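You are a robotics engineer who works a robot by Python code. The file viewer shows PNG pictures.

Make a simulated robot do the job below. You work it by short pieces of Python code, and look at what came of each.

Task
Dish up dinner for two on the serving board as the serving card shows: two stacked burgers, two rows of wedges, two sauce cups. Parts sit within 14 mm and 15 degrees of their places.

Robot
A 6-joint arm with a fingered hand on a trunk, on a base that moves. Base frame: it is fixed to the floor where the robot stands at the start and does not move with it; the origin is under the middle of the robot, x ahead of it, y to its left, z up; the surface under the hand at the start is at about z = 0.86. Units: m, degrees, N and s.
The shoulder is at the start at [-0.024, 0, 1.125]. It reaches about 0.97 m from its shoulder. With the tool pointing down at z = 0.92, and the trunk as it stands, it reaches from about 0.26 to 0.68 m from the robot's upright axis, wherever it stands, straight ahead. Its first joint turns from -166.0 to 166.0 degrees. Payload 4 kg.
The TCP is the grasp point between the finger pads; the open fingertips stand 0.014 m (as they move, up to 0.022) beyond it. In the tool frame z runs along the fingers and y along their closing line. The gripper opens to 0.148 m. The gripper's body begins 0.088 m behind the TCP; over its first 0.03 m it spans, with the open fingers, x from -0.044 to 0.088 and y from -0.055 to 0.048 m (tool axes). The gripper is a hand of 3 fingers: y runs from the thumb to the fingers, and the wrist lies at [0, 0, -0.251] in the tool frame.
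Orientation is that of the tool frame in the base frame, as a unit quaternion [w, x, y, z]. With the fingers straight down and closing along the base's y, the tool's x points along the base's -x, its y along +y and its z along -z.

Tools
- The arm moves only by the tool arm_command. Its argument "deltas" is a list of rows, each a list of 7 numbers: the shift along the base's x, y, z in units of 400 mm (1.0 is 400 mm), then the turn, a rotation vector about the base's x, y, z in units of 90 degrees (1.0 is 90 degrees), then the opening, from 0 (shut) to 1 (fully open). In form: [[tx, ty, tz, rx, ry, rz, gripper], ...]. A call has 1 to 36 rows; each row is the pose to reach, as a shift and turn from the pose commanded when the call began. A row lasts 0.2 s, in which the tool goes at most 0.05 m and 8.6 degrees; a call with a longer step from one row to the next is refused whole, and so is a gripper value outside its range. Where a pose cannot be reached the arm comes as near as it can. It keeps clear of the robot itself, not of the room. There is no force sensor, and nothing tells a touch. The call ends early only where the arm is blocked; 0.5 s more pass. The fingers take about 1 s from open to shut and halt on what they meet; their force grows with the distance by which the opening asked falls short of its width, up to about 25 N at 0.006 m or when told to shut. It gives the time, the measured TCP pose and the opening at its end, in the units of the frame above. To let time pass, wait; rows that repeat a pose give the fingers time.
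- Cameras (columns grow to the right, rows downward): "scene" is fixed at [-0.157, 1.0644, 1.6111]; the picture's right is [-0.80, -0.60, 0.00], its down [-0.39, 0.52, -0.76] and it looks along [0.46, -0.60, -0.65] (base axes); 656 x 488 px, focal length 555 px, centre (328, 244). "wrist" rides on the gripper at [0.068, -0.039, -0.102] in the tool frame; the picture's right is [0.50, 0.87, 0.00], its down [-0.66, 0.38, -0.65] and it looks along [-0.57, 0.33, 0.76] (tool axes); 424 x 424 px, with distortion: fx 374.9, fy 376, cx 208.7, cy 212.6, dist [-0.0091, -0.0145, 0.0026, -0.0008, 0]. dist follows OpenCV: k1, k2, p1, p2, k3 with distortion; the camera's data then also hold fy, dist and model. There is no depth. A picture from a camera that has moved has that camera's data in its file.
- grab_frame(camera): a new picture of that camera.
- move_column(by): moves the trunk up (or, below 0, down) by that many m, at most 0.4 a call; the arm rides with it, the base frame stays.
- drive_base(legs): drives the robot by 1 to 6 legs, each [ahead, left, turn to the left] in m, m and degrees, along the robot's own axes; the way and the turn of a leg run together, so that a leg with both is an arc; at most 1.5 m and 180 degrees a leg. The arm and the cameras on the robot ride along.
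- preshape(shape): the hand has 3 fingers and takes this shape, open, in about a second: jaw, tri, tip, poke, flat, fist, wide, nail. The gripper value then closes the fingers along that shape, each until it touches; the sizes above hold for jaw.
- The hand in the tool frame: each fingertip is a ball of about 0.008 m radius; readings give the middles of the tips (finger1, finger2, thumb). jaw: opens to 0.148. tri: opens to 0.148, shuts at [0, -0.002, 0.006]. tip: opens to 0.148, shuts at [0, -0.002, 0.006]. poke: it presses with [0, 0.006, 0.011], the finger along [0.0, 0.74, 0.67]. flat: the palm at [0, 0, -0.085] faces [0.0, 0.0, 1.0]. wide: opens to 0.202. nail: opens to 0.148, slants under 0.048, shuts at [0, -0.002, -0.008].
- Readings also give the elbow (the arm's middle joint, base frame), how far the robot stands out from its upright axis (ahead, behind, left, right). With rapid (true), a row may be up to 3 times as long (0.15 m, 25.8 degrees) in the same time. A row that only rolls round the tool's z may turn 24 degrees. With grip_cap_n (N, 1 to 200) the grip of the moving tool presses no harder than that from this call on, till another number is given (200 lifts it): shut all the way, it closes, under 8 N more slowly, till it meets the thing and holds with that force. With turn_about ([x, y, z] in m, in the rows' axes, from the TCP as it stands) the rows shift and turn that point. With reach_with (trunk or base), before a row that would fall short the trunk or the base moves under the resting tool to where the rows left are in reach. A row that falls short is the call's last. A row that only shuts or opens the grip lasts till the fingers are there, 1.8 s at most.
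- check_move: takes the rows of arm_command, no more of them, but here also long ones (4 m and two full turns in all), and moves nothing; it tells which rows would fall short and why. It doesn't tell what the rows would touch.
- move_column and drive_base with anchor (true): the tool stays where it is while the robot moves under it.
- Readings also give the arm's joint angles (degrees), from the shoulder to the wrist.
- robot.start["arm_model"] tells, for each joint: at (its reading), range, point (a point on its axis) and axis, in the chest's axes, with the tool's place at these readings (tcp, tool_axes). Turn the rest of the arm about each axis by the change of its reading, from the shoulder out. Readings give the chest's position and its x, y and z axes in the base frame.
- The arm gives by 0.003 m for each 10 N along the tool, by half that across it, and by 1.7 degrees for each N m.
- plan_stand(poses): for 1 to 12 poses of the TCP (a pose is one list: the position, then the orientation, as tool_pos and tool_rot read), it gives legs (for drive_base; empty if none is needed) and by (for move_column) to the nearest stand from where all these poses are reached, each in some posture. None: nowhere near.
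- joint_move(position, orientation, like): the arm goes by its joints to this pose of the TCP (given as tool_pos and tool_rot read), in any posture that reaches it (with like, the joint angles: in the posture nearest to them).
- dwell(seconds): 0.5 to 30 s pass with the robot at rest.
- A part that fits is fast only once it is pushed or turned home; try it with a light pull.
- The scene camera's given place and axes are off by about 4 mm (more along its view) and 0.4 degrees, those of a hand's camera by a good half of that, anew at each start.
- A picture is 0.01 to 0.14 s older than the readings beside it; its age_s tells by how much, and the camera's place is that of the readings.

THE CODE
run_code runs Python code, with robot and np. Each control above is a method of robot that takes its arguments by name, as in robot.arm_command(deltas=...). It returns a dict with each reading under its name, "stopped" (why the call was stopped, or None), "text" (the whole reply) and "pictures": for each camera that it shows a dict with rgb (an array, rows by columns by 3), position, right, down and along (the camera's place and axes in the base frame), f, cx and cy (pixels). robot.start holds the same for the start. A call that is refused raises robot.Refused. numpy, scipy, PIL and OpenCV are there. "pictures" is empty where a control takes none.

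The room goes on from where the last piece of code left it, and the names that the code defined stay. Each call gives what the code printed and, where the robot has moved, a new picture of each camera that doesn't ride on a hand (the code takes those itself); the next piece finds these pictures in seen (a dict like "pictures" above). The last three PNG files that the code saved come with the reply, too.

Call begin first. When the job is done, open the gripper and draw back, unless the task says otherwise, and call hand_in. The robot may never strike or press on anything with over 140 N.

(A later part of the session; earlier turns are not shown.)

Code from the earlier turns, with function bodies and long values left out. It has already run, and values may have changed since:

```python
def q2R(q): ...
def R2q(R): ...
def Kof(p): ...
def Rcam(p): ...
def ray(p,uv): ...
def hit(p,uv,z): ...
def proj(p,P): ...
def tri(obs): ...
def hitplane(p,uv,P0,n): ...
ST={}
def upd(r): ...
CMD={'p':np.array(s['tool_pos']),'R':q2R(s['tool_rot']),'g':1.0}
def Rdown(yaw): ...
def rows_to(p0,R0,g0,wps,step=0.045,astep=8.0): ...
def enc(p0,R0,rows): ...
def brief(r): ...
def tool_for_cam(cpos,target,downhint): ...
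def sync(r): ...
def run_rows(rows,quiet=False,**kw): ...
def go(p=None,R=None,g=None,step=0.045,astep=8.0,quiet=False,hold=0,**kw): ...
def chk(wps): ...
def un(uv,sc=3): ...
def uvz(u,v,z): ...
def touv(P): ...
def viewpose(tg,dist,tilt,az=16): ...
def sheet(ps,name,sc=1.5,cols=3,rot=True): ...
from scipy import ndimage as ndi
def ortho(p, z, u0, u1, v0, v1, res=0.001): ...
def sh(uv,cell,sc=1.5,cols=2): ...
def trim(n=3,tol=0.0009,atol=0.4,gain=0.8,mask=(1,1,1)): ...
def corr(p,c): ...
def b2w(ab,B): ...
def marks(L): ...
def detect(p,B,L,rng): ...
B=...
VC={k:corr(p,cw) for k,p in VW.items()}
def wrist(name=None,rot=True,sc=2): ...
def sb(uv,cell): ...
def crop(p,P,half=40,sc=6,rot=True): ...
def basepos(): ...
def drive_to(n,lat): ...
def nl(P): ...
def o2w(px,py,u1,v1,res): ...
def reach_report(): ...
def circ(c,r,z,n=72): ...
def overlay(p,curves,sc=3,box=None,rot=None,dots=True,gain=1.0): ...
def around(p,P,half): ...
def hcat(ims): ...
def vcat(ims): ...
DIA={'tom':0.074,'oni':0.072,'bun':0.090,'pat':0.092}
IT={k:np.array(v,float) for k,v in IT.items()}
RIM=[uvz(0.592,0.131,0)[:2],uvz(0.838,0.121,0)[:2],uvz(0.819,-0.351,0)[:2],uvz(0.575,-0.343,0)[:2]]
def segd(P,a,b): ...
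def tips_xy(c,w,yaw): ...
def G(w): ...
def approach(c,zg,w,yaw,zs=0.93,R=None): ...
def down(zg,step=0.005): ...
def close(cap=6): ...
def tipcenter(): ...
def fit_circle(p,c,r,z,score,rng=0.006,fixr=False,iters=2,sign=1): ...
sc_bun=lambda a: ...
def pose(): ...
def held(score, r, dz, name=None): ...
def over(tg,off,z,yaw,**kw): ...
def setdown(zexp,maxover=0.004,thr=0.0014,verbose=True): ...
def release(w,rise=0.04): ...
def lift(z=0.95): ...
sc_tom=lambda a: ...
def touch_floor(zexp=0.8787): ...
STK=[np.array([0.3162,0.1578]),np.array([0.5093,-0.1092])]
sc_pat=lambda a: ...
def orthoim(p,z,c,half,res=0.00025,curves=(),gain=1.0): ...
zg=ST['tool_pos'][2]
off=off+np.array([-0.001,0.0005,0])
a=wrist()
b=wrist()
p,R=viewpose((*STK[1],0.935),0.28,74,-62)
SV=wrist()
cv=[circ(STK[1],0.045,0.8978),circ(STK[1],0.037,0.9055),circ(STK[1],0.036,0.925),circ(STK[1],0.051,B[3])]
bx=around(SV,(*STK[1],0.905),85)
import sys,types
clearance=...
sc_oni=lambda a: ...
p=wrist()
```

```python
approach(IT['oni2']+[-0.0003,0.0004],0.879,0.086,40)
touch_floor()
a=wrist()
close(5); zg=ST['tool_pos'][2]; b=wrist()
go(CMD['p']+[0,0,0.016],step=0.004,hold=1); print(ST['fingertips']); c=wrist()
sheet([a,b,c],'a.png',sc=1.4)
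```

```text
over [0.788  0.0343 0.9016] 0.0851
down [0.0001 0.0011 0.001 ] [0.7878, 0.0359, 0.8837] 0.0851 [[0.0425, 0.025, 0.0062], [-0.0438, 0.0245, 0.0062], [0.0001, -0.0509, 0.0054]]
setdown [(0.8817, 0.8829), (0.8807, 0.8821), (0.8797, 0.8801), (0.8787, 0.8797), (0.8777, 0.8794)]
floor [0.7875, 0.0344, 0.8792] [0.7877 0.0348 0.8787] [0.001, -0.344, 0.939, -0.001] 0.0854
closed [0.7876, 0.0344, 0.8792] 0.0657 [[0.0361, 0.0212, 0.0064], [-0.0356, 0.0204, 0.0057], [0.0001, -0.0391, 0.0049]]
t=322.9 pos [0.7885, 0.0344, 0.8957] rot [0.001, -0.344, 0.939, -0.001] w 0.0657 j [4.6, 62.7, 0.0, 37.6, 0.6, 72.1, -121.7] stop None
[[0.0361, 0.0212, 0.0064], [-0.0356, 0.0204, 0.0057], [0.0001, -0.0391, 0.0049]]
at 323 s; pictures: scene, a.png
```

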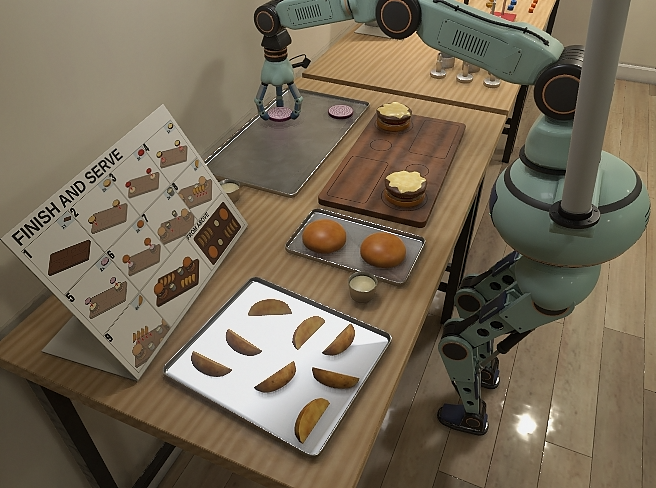

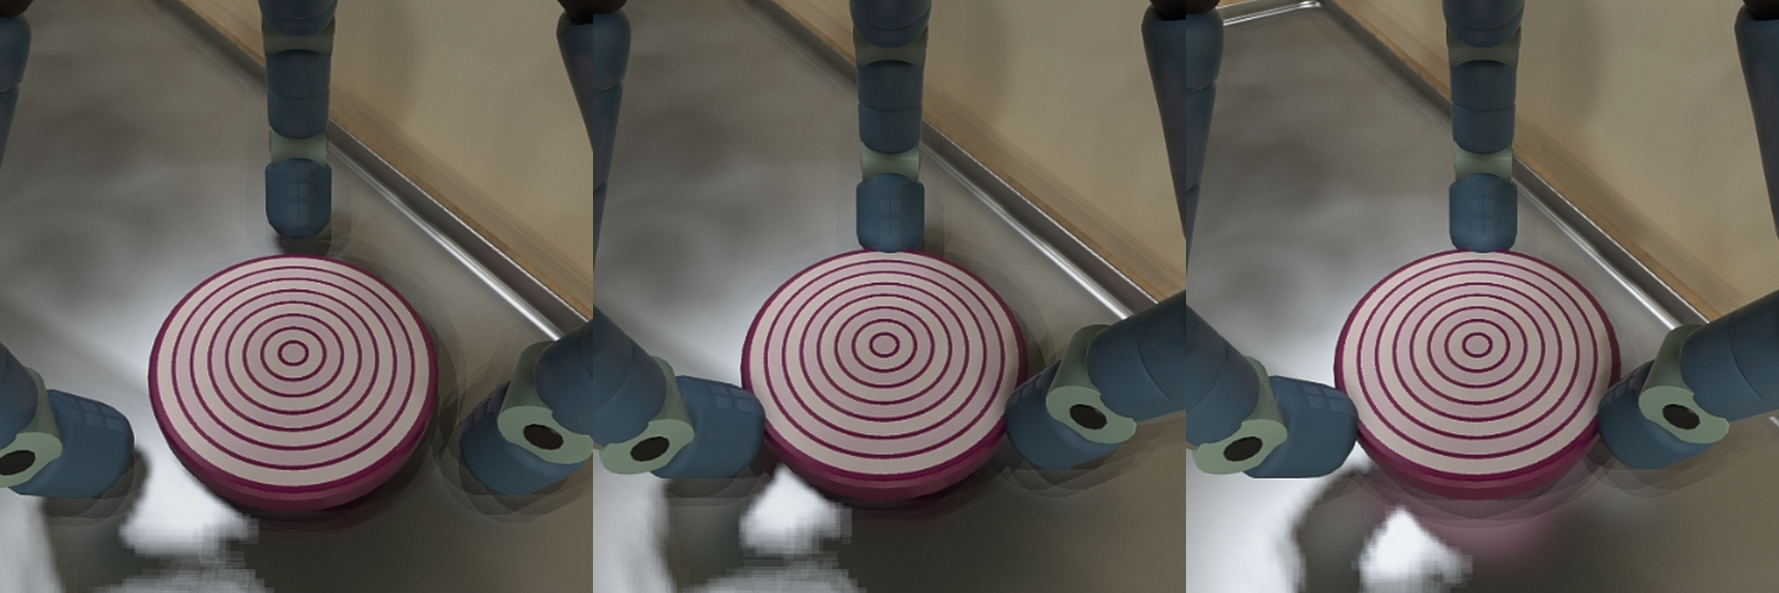

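```python
go([CMD['p'][0],CMD['p'][1],0.968],step=0.012,quiet=True,hold=1)
off=tipcenter()[0]; print(off)
over(STK[0],off,0.968,13,step=0.025,astep=5,hold=1); print(trim(),ST['grip_width'])
off=(off+tipcenter()[0])/2
assert ST['grip_width']>0.06
over(STK[0],off,0.947,13,step=0.008,hold=1); print(trim())
a=wrist()
setdown(0.939,maxover=0.005)
b=wrist()
release(0.088,0.05)
p=wrist()
del IT['oni2']
sheet([a,b,p],'a.png',sc=1.4)
overlay(p,[circ(STK[0],0.036,0.932),np.r_[STK[0],0.932]],sc=2).save('b.png')
```

```text
[0.0005 0.0016 0.0057]
[ 0.0005 -0.0001 -0.0015] 0.0643
[-0.0011  0.0002 -0.0006]
setdown [(0.942, 0.9434), (0.941, 0.9424), (0.94, 0.9403), (0.939, 0.9387), (0.938, 0.9391)]
released [0.3157, 0.1578, 0.9372] 0.0883
at 339 s; pictures: scene, a.png, b.png
```

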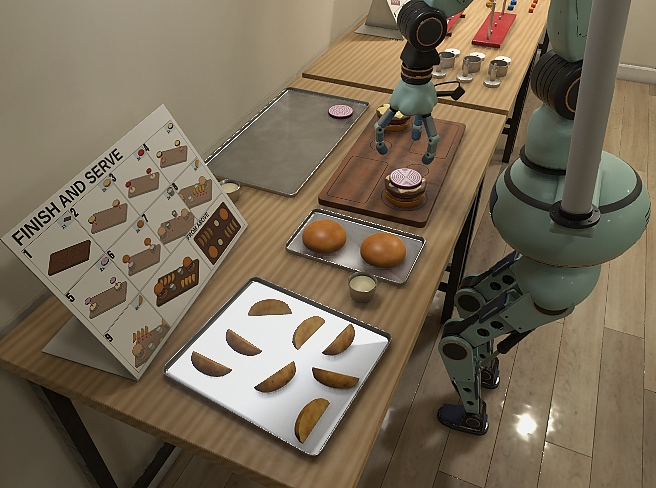

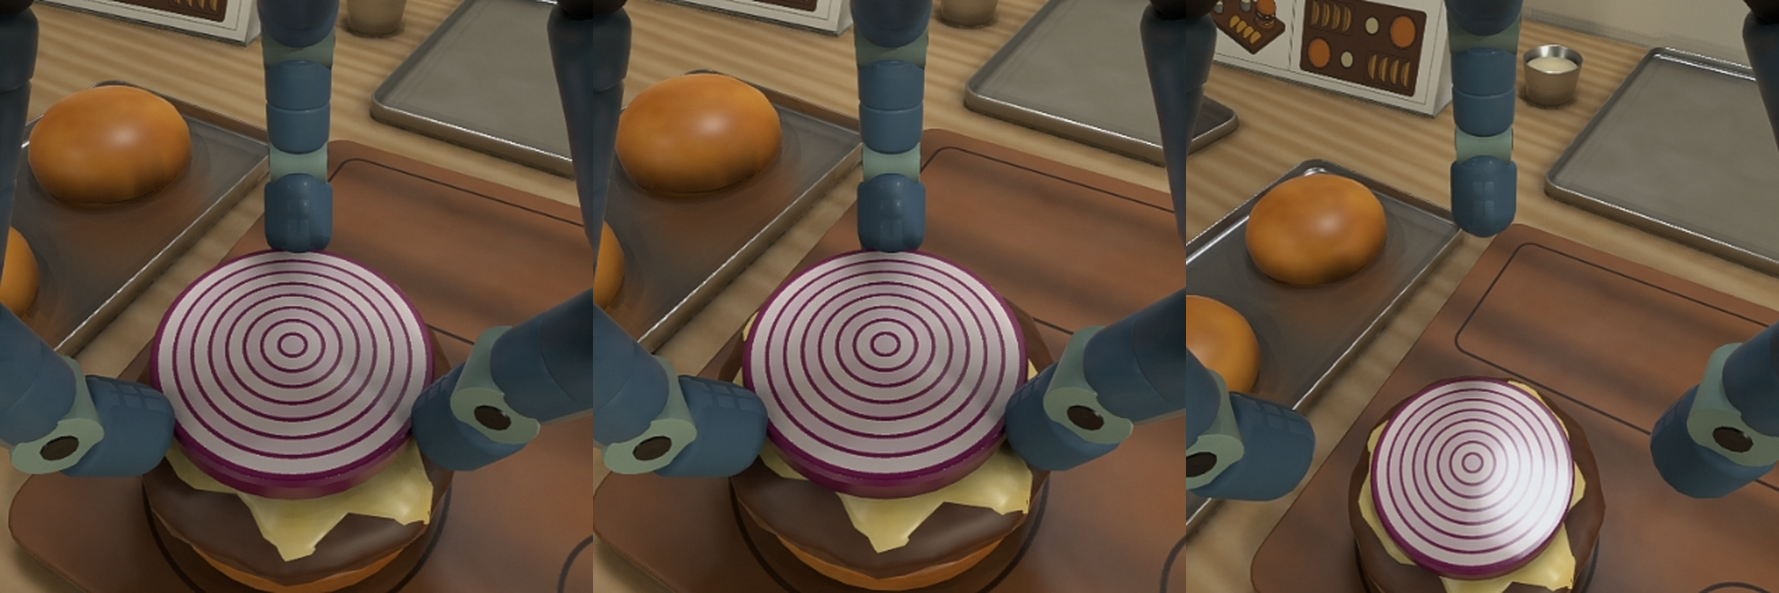

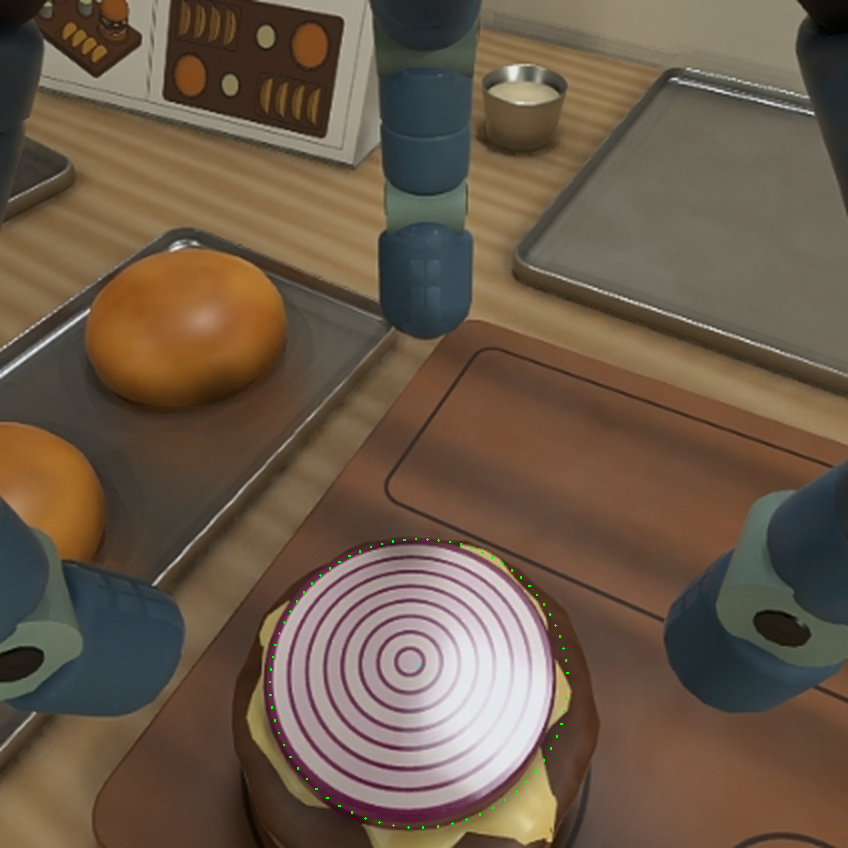

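```python
go([0.62,0.0,0.99],Rdown(-17),g=G(0.086),quiet=True)
go([0.655,-0.10,0.95],quiet=True,hold=1); trim()
p=wrist()
overlay(p,[circ(IT['oni1'],0.036,0.8715),np.r_[IT['oni1'],0.8715]],sc=2).save('b.png')
approach(IT['oni1'],0.879,0.086,-17)
touch_floor()
a=wrist()
close(5); zg=ST['tool_pos'][2]; b=wrist()
go(CMD['p']+[0,0,0.016],step=0.004,hold=1); print(ST['fingertips']); c=wrist()
sheet([a,b,c],'a.png',sc=1.4)
```

```text
over [ 0.6789 -0.0988  0.9015] 0.0864
down [ 0.0007  0.0003 -0.0003] [0.6796, -0.098, 0.8824] 0.0864 [[0.0439, 0.0263, 0.0057], [-0.0444, 0.0253, 0.0049], [0.0005, -0.0509, 0.0057]]
setdown [(0.8817, 0.8825), (0.8807, 0.8815), (0.8797, 0.8814), (0.8787, 0.8807)]
floor [0.6779, -0.0995, 0.8807] [ 0.6789 -0.0983  0.8797] [0.001, 0.149, 0.989, -0.001] 0.0864
closed [0.6762, -0.0996, 0.8802] 0.0644 [[0.0361, 0.0213, 0.0066], [-0.0349, 0.0198, 0.0061], [-0.0002, -0.0391, 0.0062]]
t=353.9 pos [0.6783, -0.0993, 0.8982] rot [0.001, 0.149, 0.989, -0.001] w 0.0335 j [16.1, 40.5, 0.0, 83.4, 2.6, 48.6, -77.2] stop None
[[0.0218, 0.0133, 0.0062], [-0.022, 0.013, 0.0055], [-0.0002, -0.0237, 0.0061]]
at 354 s; pictures: scene, b.png, a.png
```

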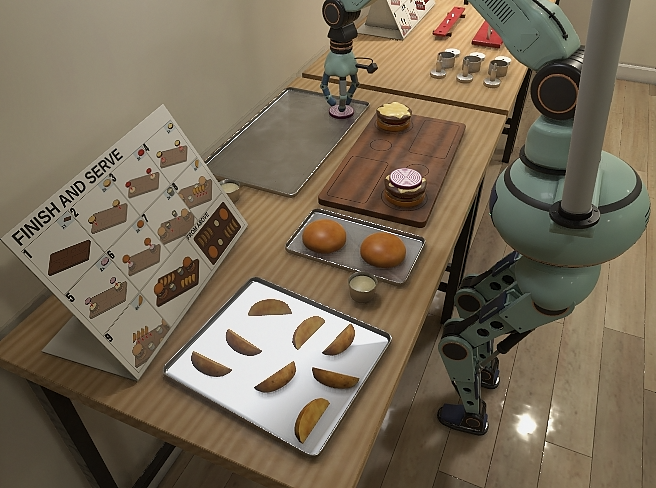

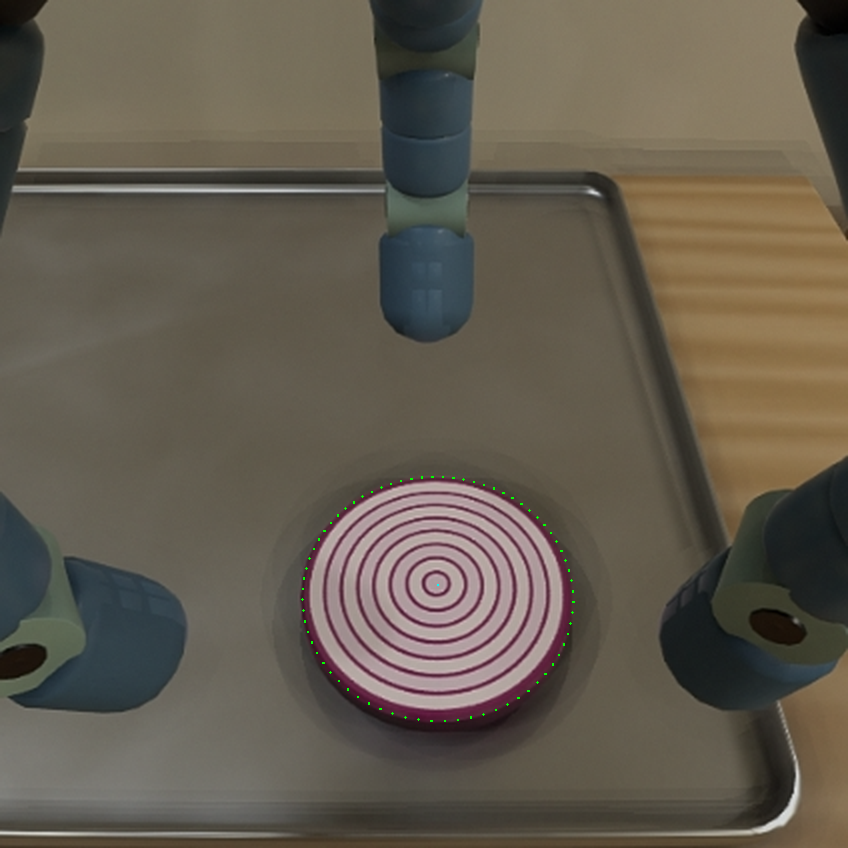

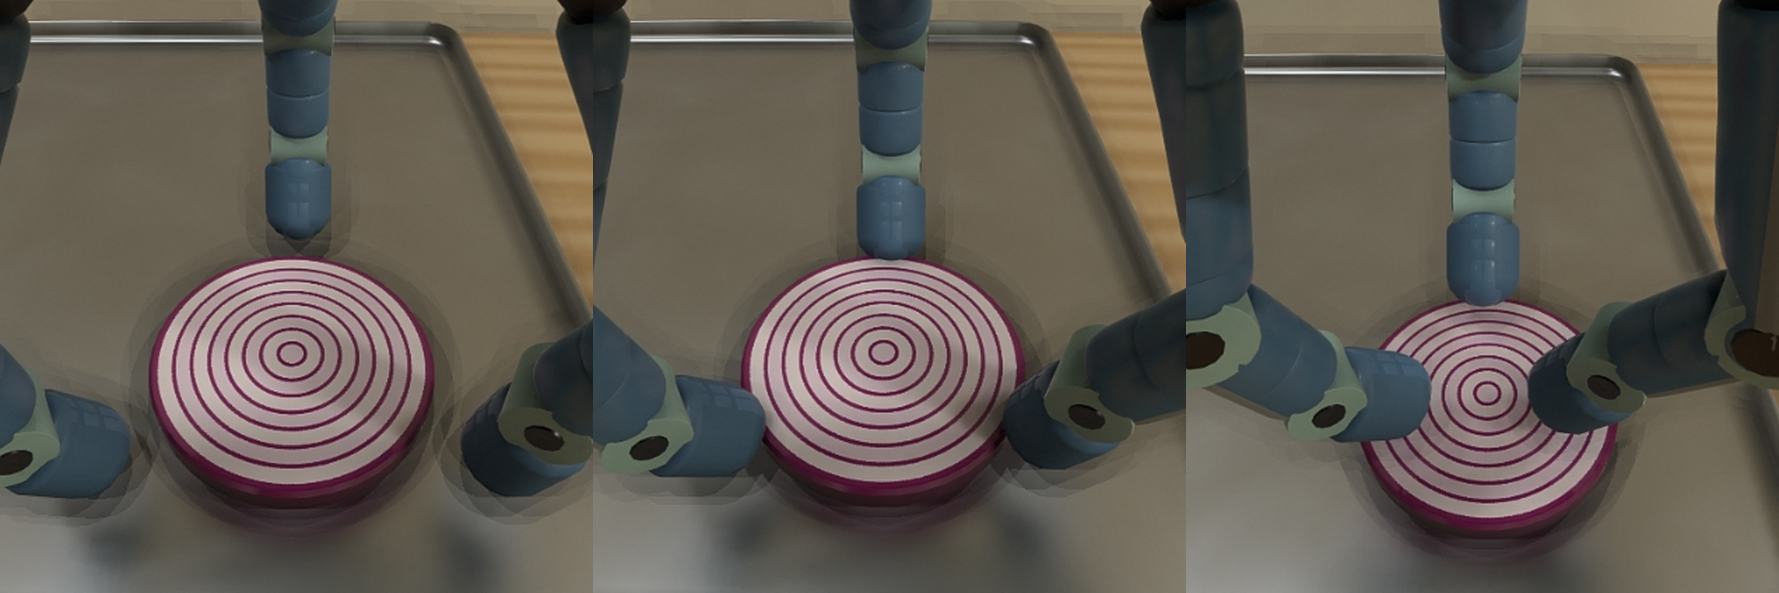

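```python
go(CMD['p']+[0,0,0.01],quiet=True); go(g=G(0.086),quiet=True,hold=1); trim()
p=wrist()
sc_oni=lambda a:a[...,1]
c,rr,q=fit_circle(p,IT['oni1'],0.0335,0.8715,lambda a:ndi.maximum_filter(a[...,1],3),rng=0.004); print(c,rr,q)
overlay(p,[circ(c,0.0355,0.8715),np.r_[c,0.8715]],sc=2).save('b.png')
def touch_floor(zexp=0.8787):
    down(zexp+0.004); trim(mask=(1,1,0))
    log=[]
    for i in range(12):
        go(CMD['p']-[0,0,0.001],quiet=True,hold=1); log.append((round(float(CMD['p'][2]),4),ST['tool_pos'][2]))
        lag=ST['tool_pos'][2]-CMD['p'][2]
        if (ST['tool_pos'][2]<=zexp+0.0003 and CMD['p'][2]<zexp-0.0005) or CMD['p'][2]<zexp-0.0035: break
    print(log); print('floor',ST['tool_pos'],CMD['p'],ST['tool_rot'],ST['grip_width'])
approach(c,0.879,0.086,-17,zs=0.905)
touch_floor()
a=wrist(); sheet([a],'a.png',sc=2)
```

```text
[ 0.6792 -0.0997] 0.034244754906627733 1.0
over [ 0.6791 -0.1004  0.901 ] 0.0857
down [-0.0016  0.0009  0.0002] [0.6776, -0.0988, 0.8829] 0.0857 [[0.044, 0.0252, 0.006], [-0.0442, 0.0258, 0.0059], [-0.0004, -0.0505, 0.0063]]
[(0.8817, 0.8832), (0.8807, 0.8812), (0.8797, 0.8806), (0.8787, 0.8796), (0.8777, 0.8786)]
floor [0.6795, -0.0982, 0.8786] [ 0.6792 -0.0997  0.8777] [0.001, 0.149, 0.989, -0.001] 0.0857
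at 368 s; pictures: scene, b.png, a.png
```

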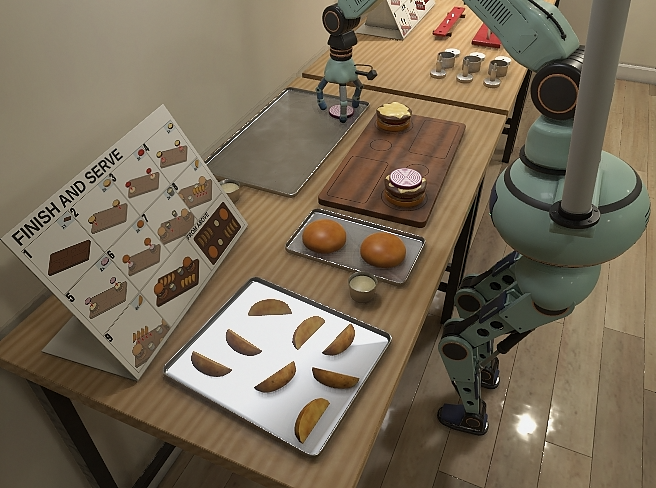

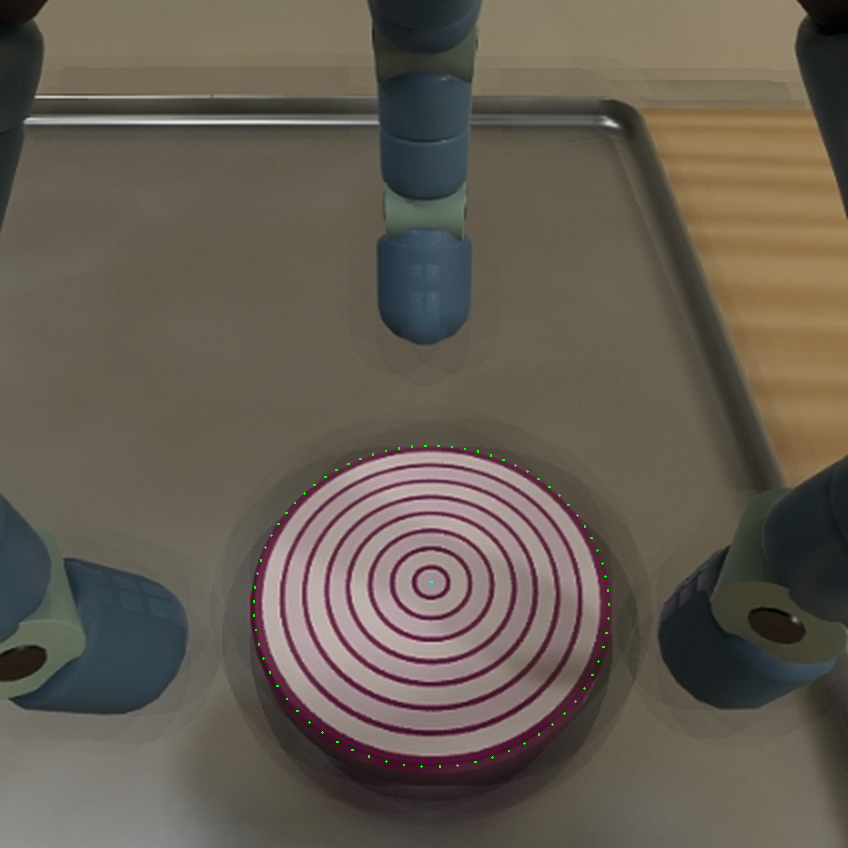

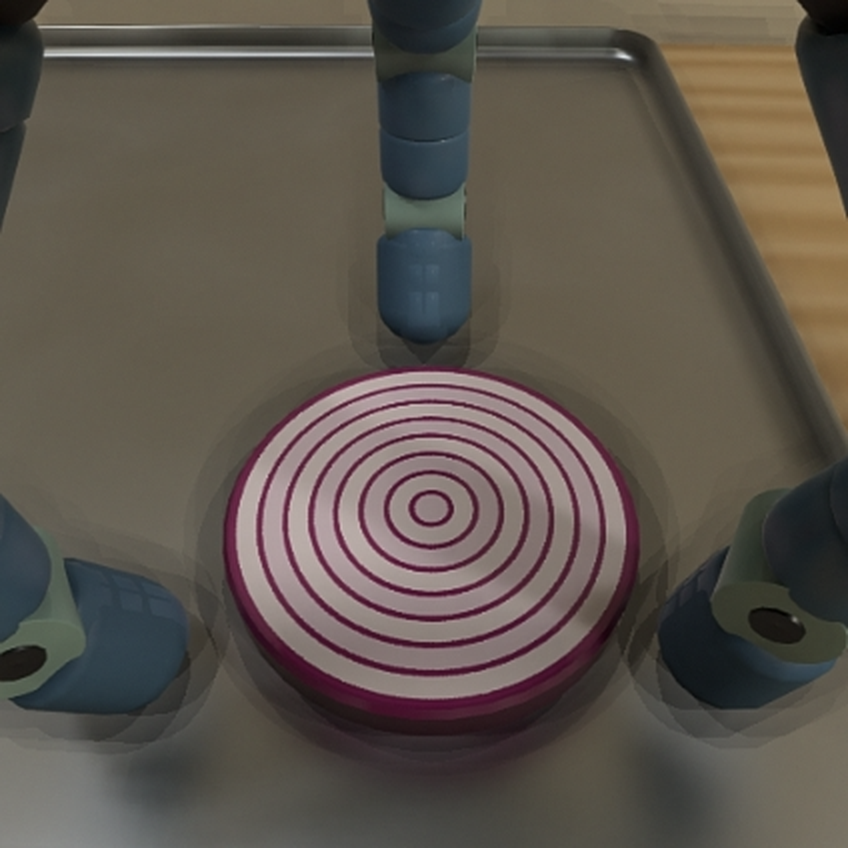

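```python
go(CMD['p']-[0,0,0.0007],quiet=True,hold=1); print(ST['tool_pos'])
close(5); zg=ST['tool_pos'][2]; b=wrist()
go(CMD['p']+[0,0,0.016],step=0.003,hold=1); print(ST['fingertips']); c=wrist()
sheet([b,c],'a.png',sc=1.6)
```

```text
[0.6794, -0.0981, 0.8794]
closed [0.6793, -0.0981, 0.8792] 0.0641 [[0.0367, 0.0219, 0.006], [-0.0357, 0.0197, 0.0064], [0.0006, -0.0381, 0.0053]]
t=372.3 pos [0.6791, -0.099, 0.8939] rot [0.001, 0.149, 0.989, 0.0] w 0.0641 j [16.1, 41.0, 0.0, 83.4, 2.8, 48.2, -77.5] stop None
[[0.0367, 0.0219, 0.006], [-0.0357, 0.0197, 0.0064], [0.0006, -0.0381, 0.0053]]
at 372 s; pictures: scene, a.png
```

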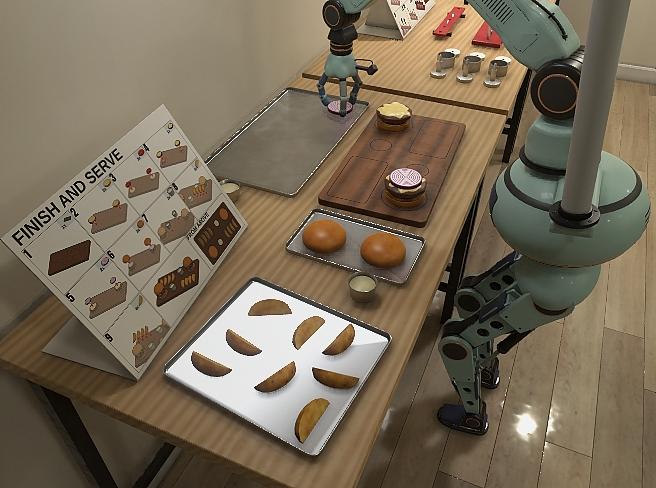

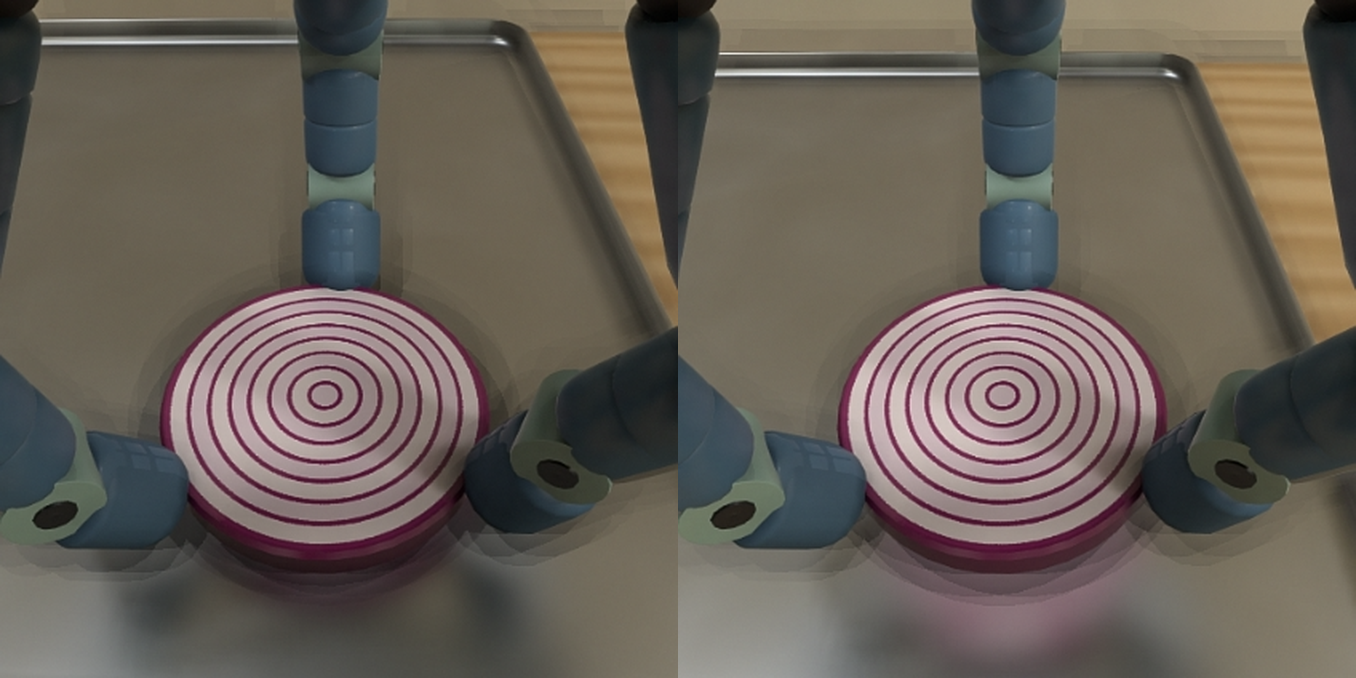

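```python
go(CMD['p']+[0,0,0.01],step=0.005,quiet=True,hold=1); print(ST['grip_width']); assert ST['grip_width']>0.062
off=tipcenter()[0]; print(off)
R=Rdown(-17); o=R.apply(off); tg=np.r_[STK[1]+[0.0005,0.0005]-o[:2],0.953]
run_rows(rows_to(CMD['p'],CMD['R'],0,[([0.60,-0.105,0.953],R,0),(tg,R,0)],step=0.018)+[(tg,R,0)])
assert ST['grip_width']>0.06
go(tg-[0,0,0.007],quiet=True,step=0.004,hold=1); print(trim(n=2))
a=wrist()
setdown(0.9385,maxover=0.005)
b=wrist()
release(0.088,0.05)
p=wrist()
del IT['oni1']
sheet([a,b,p],'a.png',sc=1.4)
overlay(p,[circ(STK[1],0.036,0.932),np.r_[STK[1],0.932]],sc=2).save('b.png')
```

```text
0.064
[0.001  0.0025 0.0057]
t=375.7 pos [0.5123, -0.11, 0.9547] rot [0.002, 0.149, 0.989, -0.001] w 0.0637 j [19.1, 15.6, 0.0, 119.4, 4.1, 37.6, -81.8] stop None
[-0.0007  0.0004 -0.0004]
setdown [(0.9415, 0.9413), (0.9405, 0.9412), (0.9395, 0.9395), (0.9385, 0.9395), (0.9375, 0.9388)]
released [0.5113, -0.1111, 0.9378] 0.0901
at 384 s; pictures: scene, a.png, b.png
```

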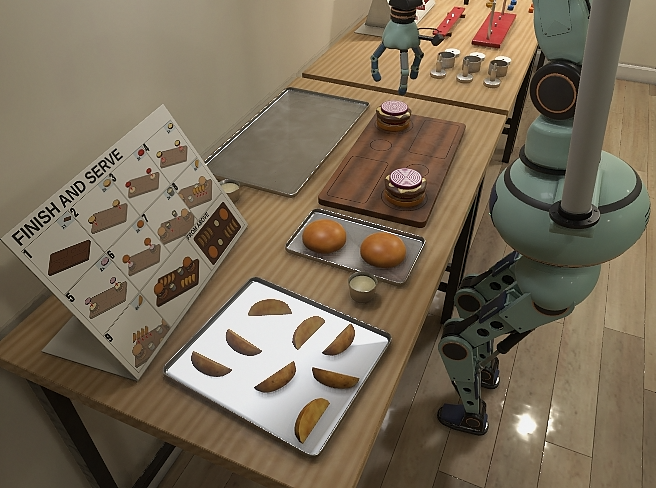

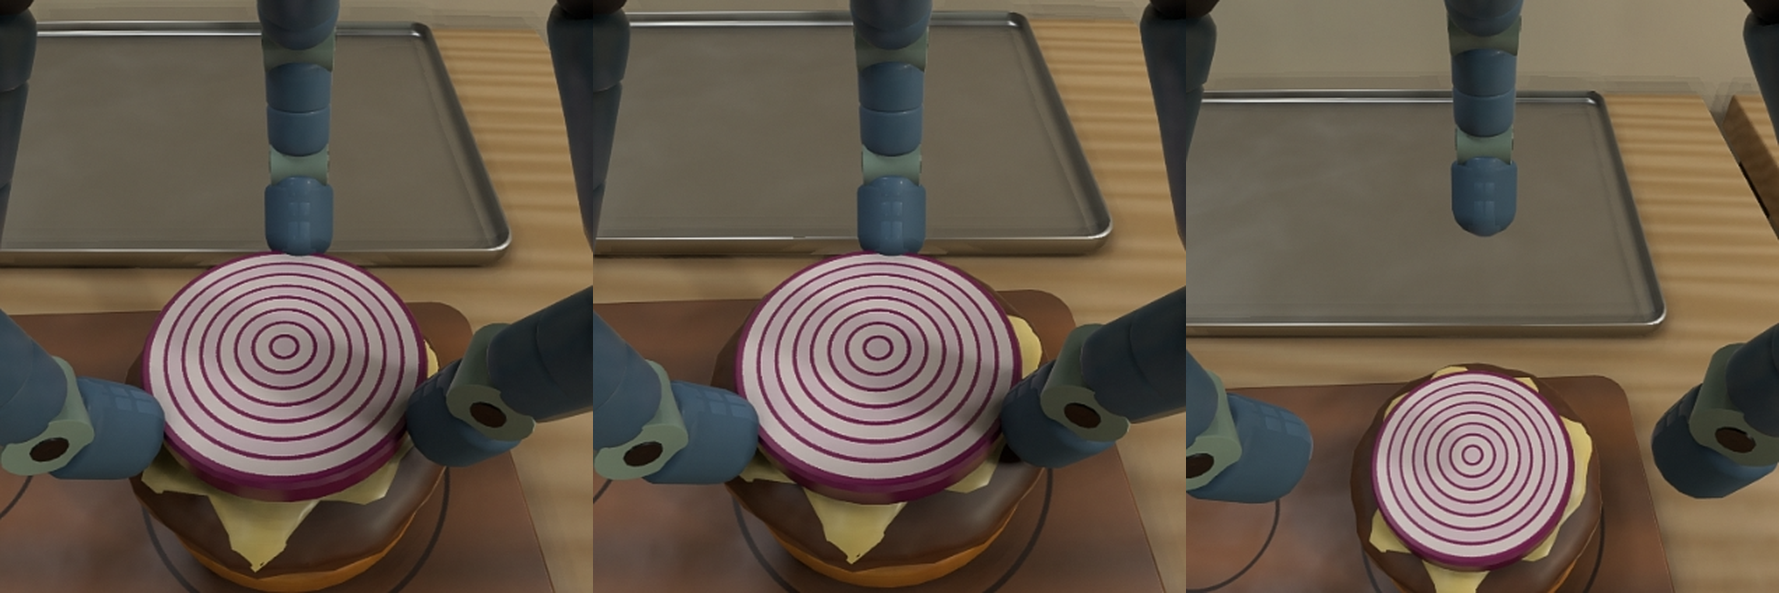

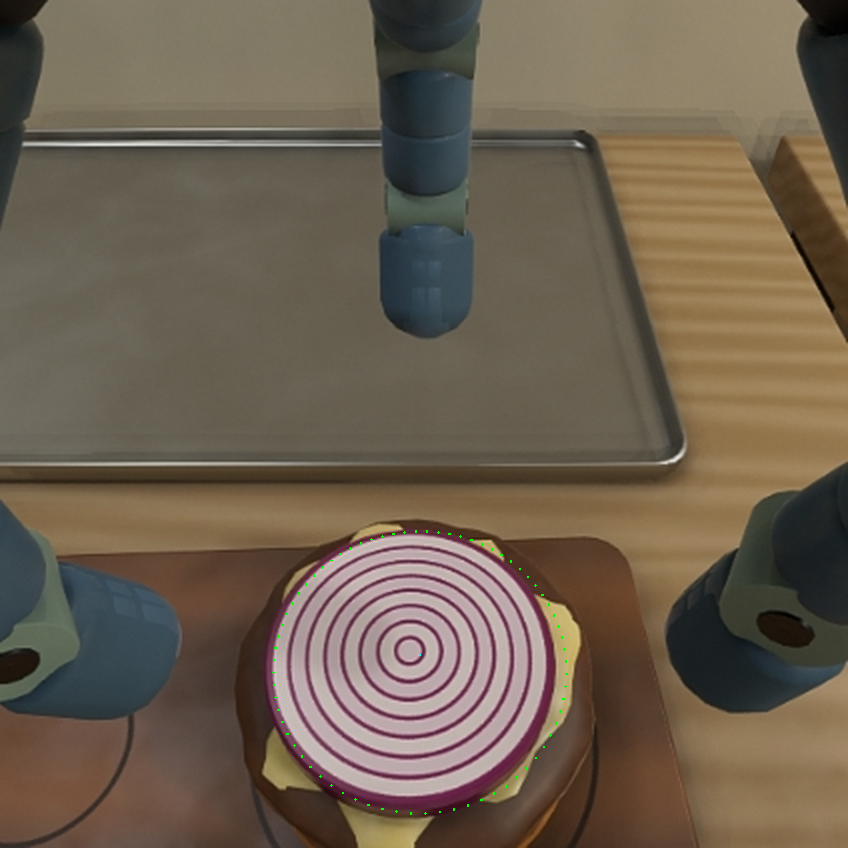

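```python
go([0.48,0.05,1.04],Rdown(0),g=1,quiet=True)
r=drive_to(0.045,0.0)
p,R=viewpose((0.36,0.35,0.87),0.33,10,30); print(chk([(p,R)])); go(p,R,hold=1); trim(); T1=wrist()
p,R=viewpose((0.34,0.34,0.92),0.36,62,85); print(p,chk([(p,R)]),p+R.apply(np.array(ST['fingertips']))); go(p,R,hold=1); trim(); T2=wrist()
sheet([T1,T2],'a.png',sc=2)
```

```text
t=387.3 pos [0.4053, 0.1246, 1.0373] rot [0.001, 0.002, 1.0, 0.001] w 0.1468 j [-4.5, 4.7, 0.0, 118.1, -0.7, 49.5, -71.6] stop None
base (np.float64(0.0422), np.float64(0.0025), 13.0) [-0.275, 0.042] [-0.0105, -0.0044, 1.1284]
every row is in reach
t=389.0 pos [0.3243, 0.3285, 1.0704] rot [-0.23, -0.001, 0.964, -0.136] w 0.1469 j [-31.2, 28.6, 0.0, 82.0, 3.7, 93.0, -45.5] stop None
[0.3222 0.134  1.0231] every row is in reach [[0.2482 0.1045 1.0031]
 [0.3292 0.2124 1.0471]
 [0.3893 0.0921 1.0026]]
t=392.2 pos [0.3208, 0.136, 1.0187] rot [0.099, -0.453, 0.872, 0.155] w 0.1469 j [5.6, -5.6, 0.0, 139.2, 35.2, 39.4, -164.9] stop None
at 393 s; pictures: scene, a.png
```

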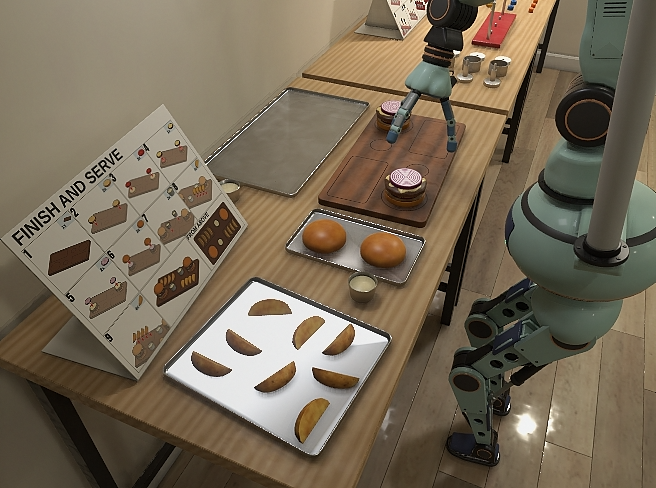

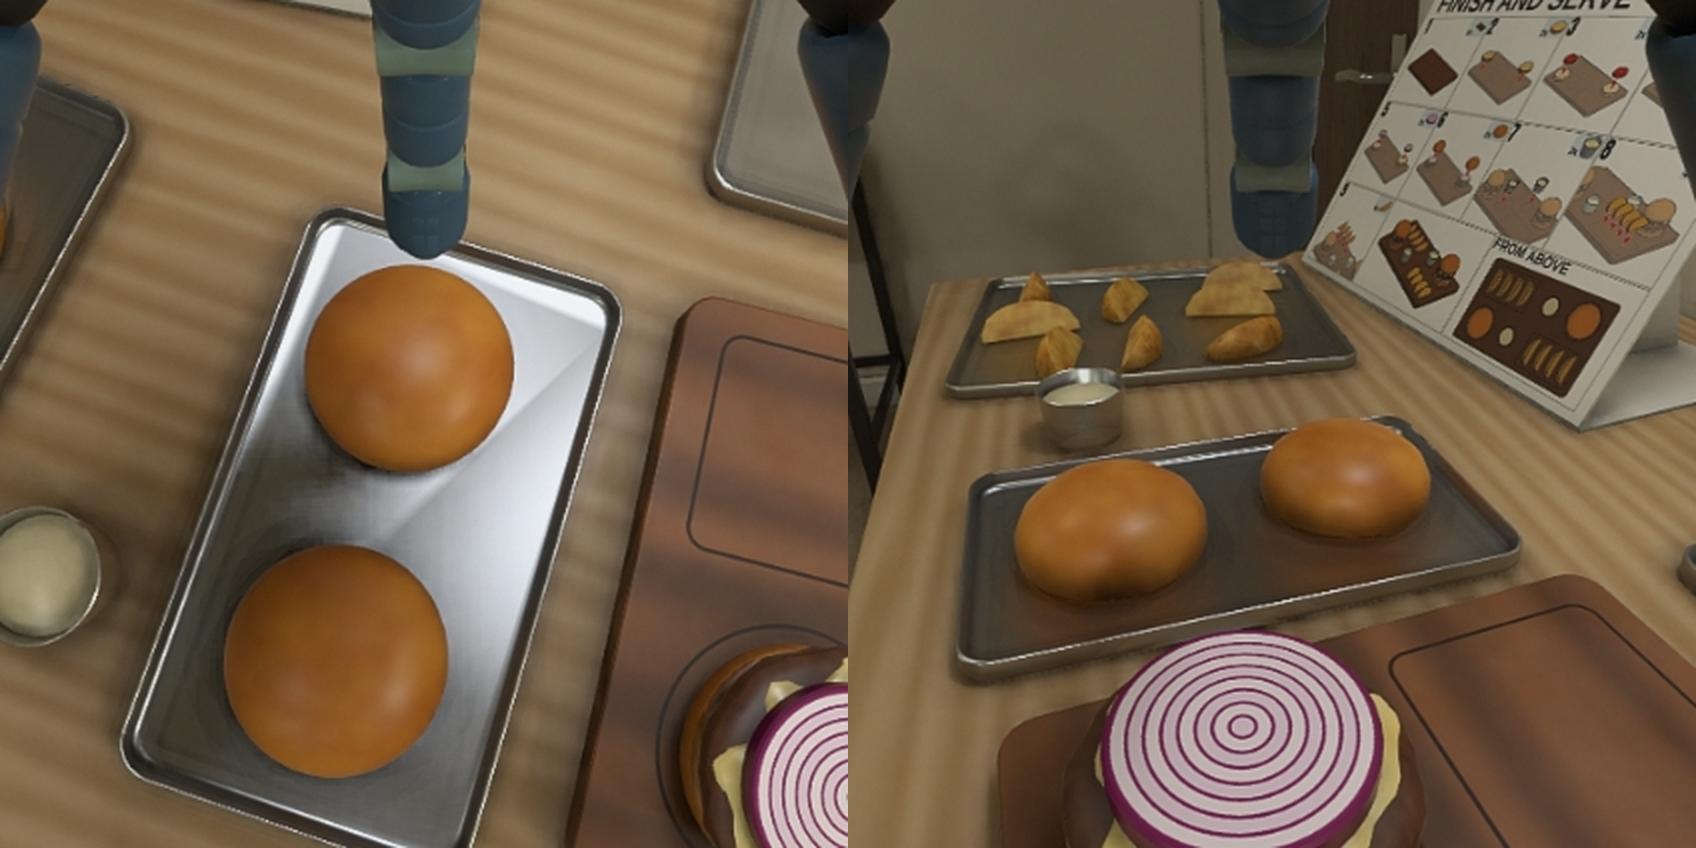

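```python
sc_or=lambda a:(a[...,0]-a[...,2])/(a.sum(-1)+20)
TB=[]
for uv in [(410,368),(336,661)]:
    c0=hit(T1,un(uv,2),0.877); c,rr,q=fit_circle(T1,c0,0.046,0.877,sc_or); print(c,rr,q,touv(np.r_[c,0])); TB.append(c)
    print(fit_circle(VC['buns'],c0,0.046,0.877,sc_or))
cv=[]
for c in TB: cv+=[circ(c,0.046,0.875),circ(c,0.044,0.864),circ(c,0.036,0.893),circ(c,0.015,0.903)]
overlay(T2,cv,sc=5,box=(120,110,360,230),gain=1.3).save('a.png')
cv=[]
for c,y in zip(TB,(13,13)): cv+=[circ(c,0.046,0)]+[circ(t,0.009,0,24) for t in tips_xy(c,0.108,y)]
orthoim(T1,0.875,(TB[0]+TB[1])/2,0.16,res=0.0003,curves=cv).save('b.png')
```

```text
[0.3805 0.3681] 0.04542211463257066 0.9213483146067416 [0.4643 0.2542 0.    ]
(array([0.3787, 0.3695]), np.float64(0.045227840028577514), 0.8888888888888888)
[0.26   0.3318] 0.045227665607262046 0.9222222222222223 [0.3385 0.2511 0.    ]
(array([0.259 , 0.3336]), np.float64(0.04500409325930072), 0.8333333333333334)
at 393 s; pictures: a.png, b.png
```

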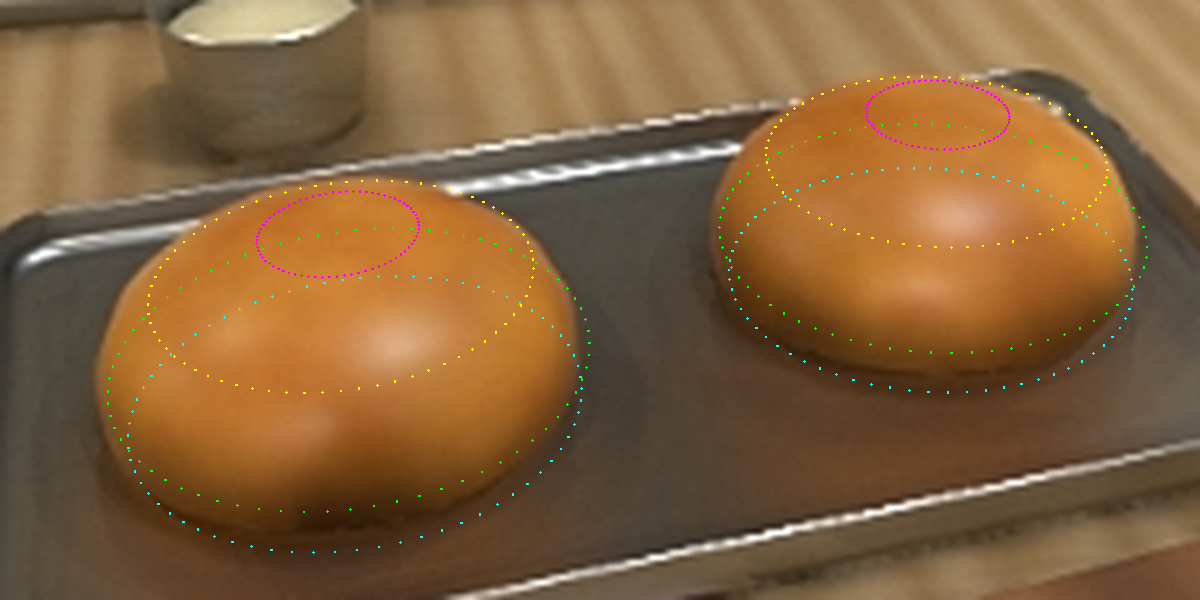

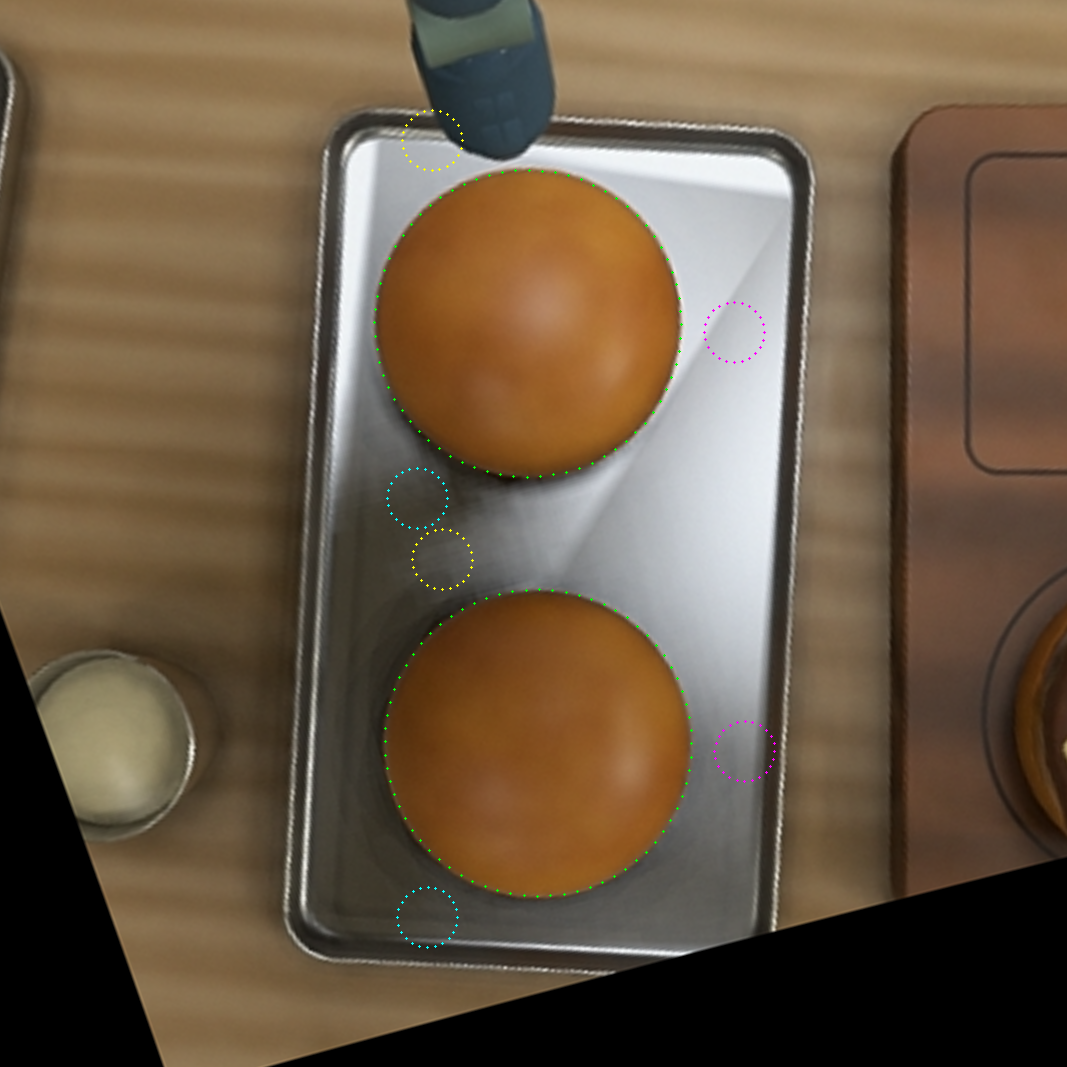

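```python
TB=[np.array([0.3795,0.369]),np.array([0.2595,0.3327])]
print(chk([((*TB[0],1.0),Rdown(32)),((*TB[0],0.88),Rdown(32))]),chk([((*TB[1],1.0),Rdown(-17)),((*TB[1],0.88),Rdown(-17))]))
go([*TB[0],1.0],Rdown(32),g=G(0.106),quiet=True)
approach(TB[0],0.882,0.106,32,zs=0.94)
down(0.881); print(trim()); a=wrist()
close(6); zg=ST['tool_pos'][2]; b=wrist()
go(CMD['p']+[0,0,0.016],step=0.004,hold=1); print(ST['fingertips']); c=wrist()
sheet([a,b,c],'a.png',sc=1.4)
```

```text
every row is in reach every row is in reach
over [0.3788 0.3686 0.9041] 0.1049
down [ 0.0008  0.0008 -0.0008] [0.3803, 0.3698, 0.8802] 0.1049 [[0.052, 0.0292, 0.0056], [-0.052, 0.0307, 0.0061], [0.0, -0.0613, 0.0059]]
[-0.0008 -0.0002  0.0015]
closed [0.3786, 0.3688, 0.8825] 0.084 [[0.0418, 0.0241, 0.0061], [-0.0433, 0.0249, 0.0056], [-0.0002, -0.0507, 0.0065]]
t=404.7 pos [0.3786, 0.3697, 0.8965] rot [-0.001, -0.277, 0.961, 0.0] w 0.0839 j [-32.5, 32.8, 0.0, 101.6, -6.4, 39.4, -71.7] stop None
[[0.0418, 0.0241, 0.0061], [-0.0433, 0.0249, 0.0056], [-0.0002, -0.0507, 0.0065]]
at 405 s; pictures: scene, a.png
```

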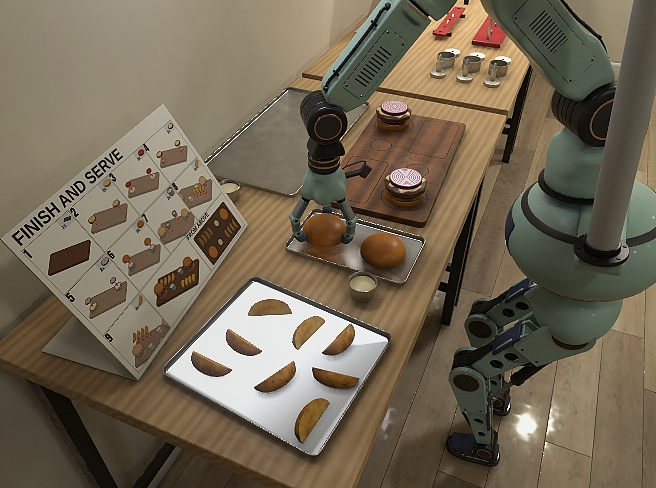

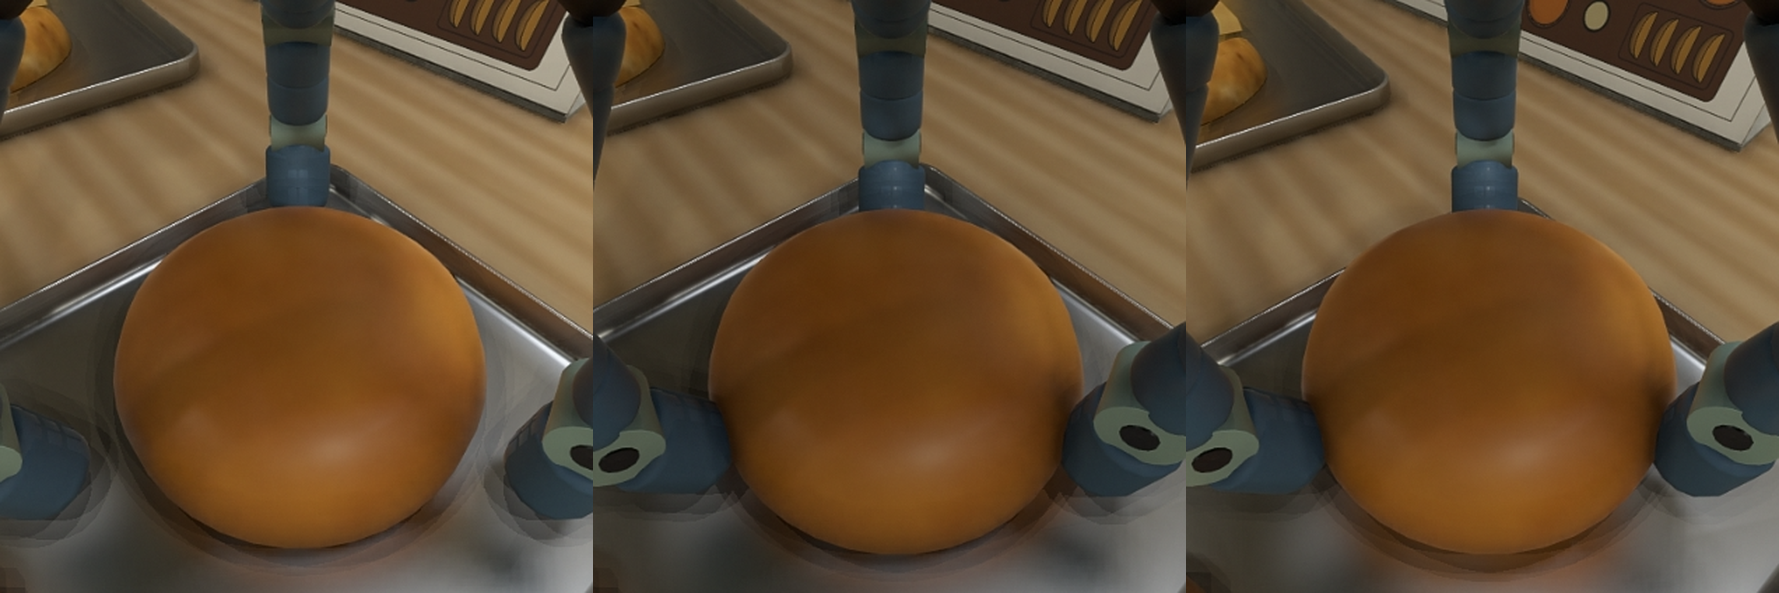

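```python
go([CMD['p'][0],CMD['p'][1],0.975],step=0.012,quiet=True,hold=1)
off=tipcenter()[0]; print(off,ST['grip_width']); assert ST['grip_width']>0.08
over(STK[1],off,0.975,0,step=0.025,astep=5,hold=1); print(trim(),ST['grip_width'])
off=(off+tipcenter()[0])/2
assert ST['grip_width']>0.08
over(STK[1],off,0.959,0,step=0.008,hold=1); print(trim())
a=wrist()
setdown(zg+0.068,maxover=0.005)
b=wrist()
release(0.11,0.06)
p=wrist()
sheet([a,b,p],'a.png',sc=1.4)
print(fit_circle(p,STK[1],0.046,0.945,sc_or),STK[1])
```

```text
[-0.001  -0.0011  0.0061] 0.0839
[ 0.0021  0.0011 -0.0001] 0.0836
[ 0.0004  0.0016 -0.0007]
setdown [(0.9535, 0.9534), (0.9525, 0.9522), (0.9515, 0.9505), (0.9505, 0.9506), (0.9495, 0.9502)]
released [0.5067, -0.1081, 0.949] 0.1089
(array([ 0.5082, -0.1087]), np.float64(0.0459641637696657), 0.8) [ 0.5098 -0.1088]
at 422 s; pictures: scene, a.png
```

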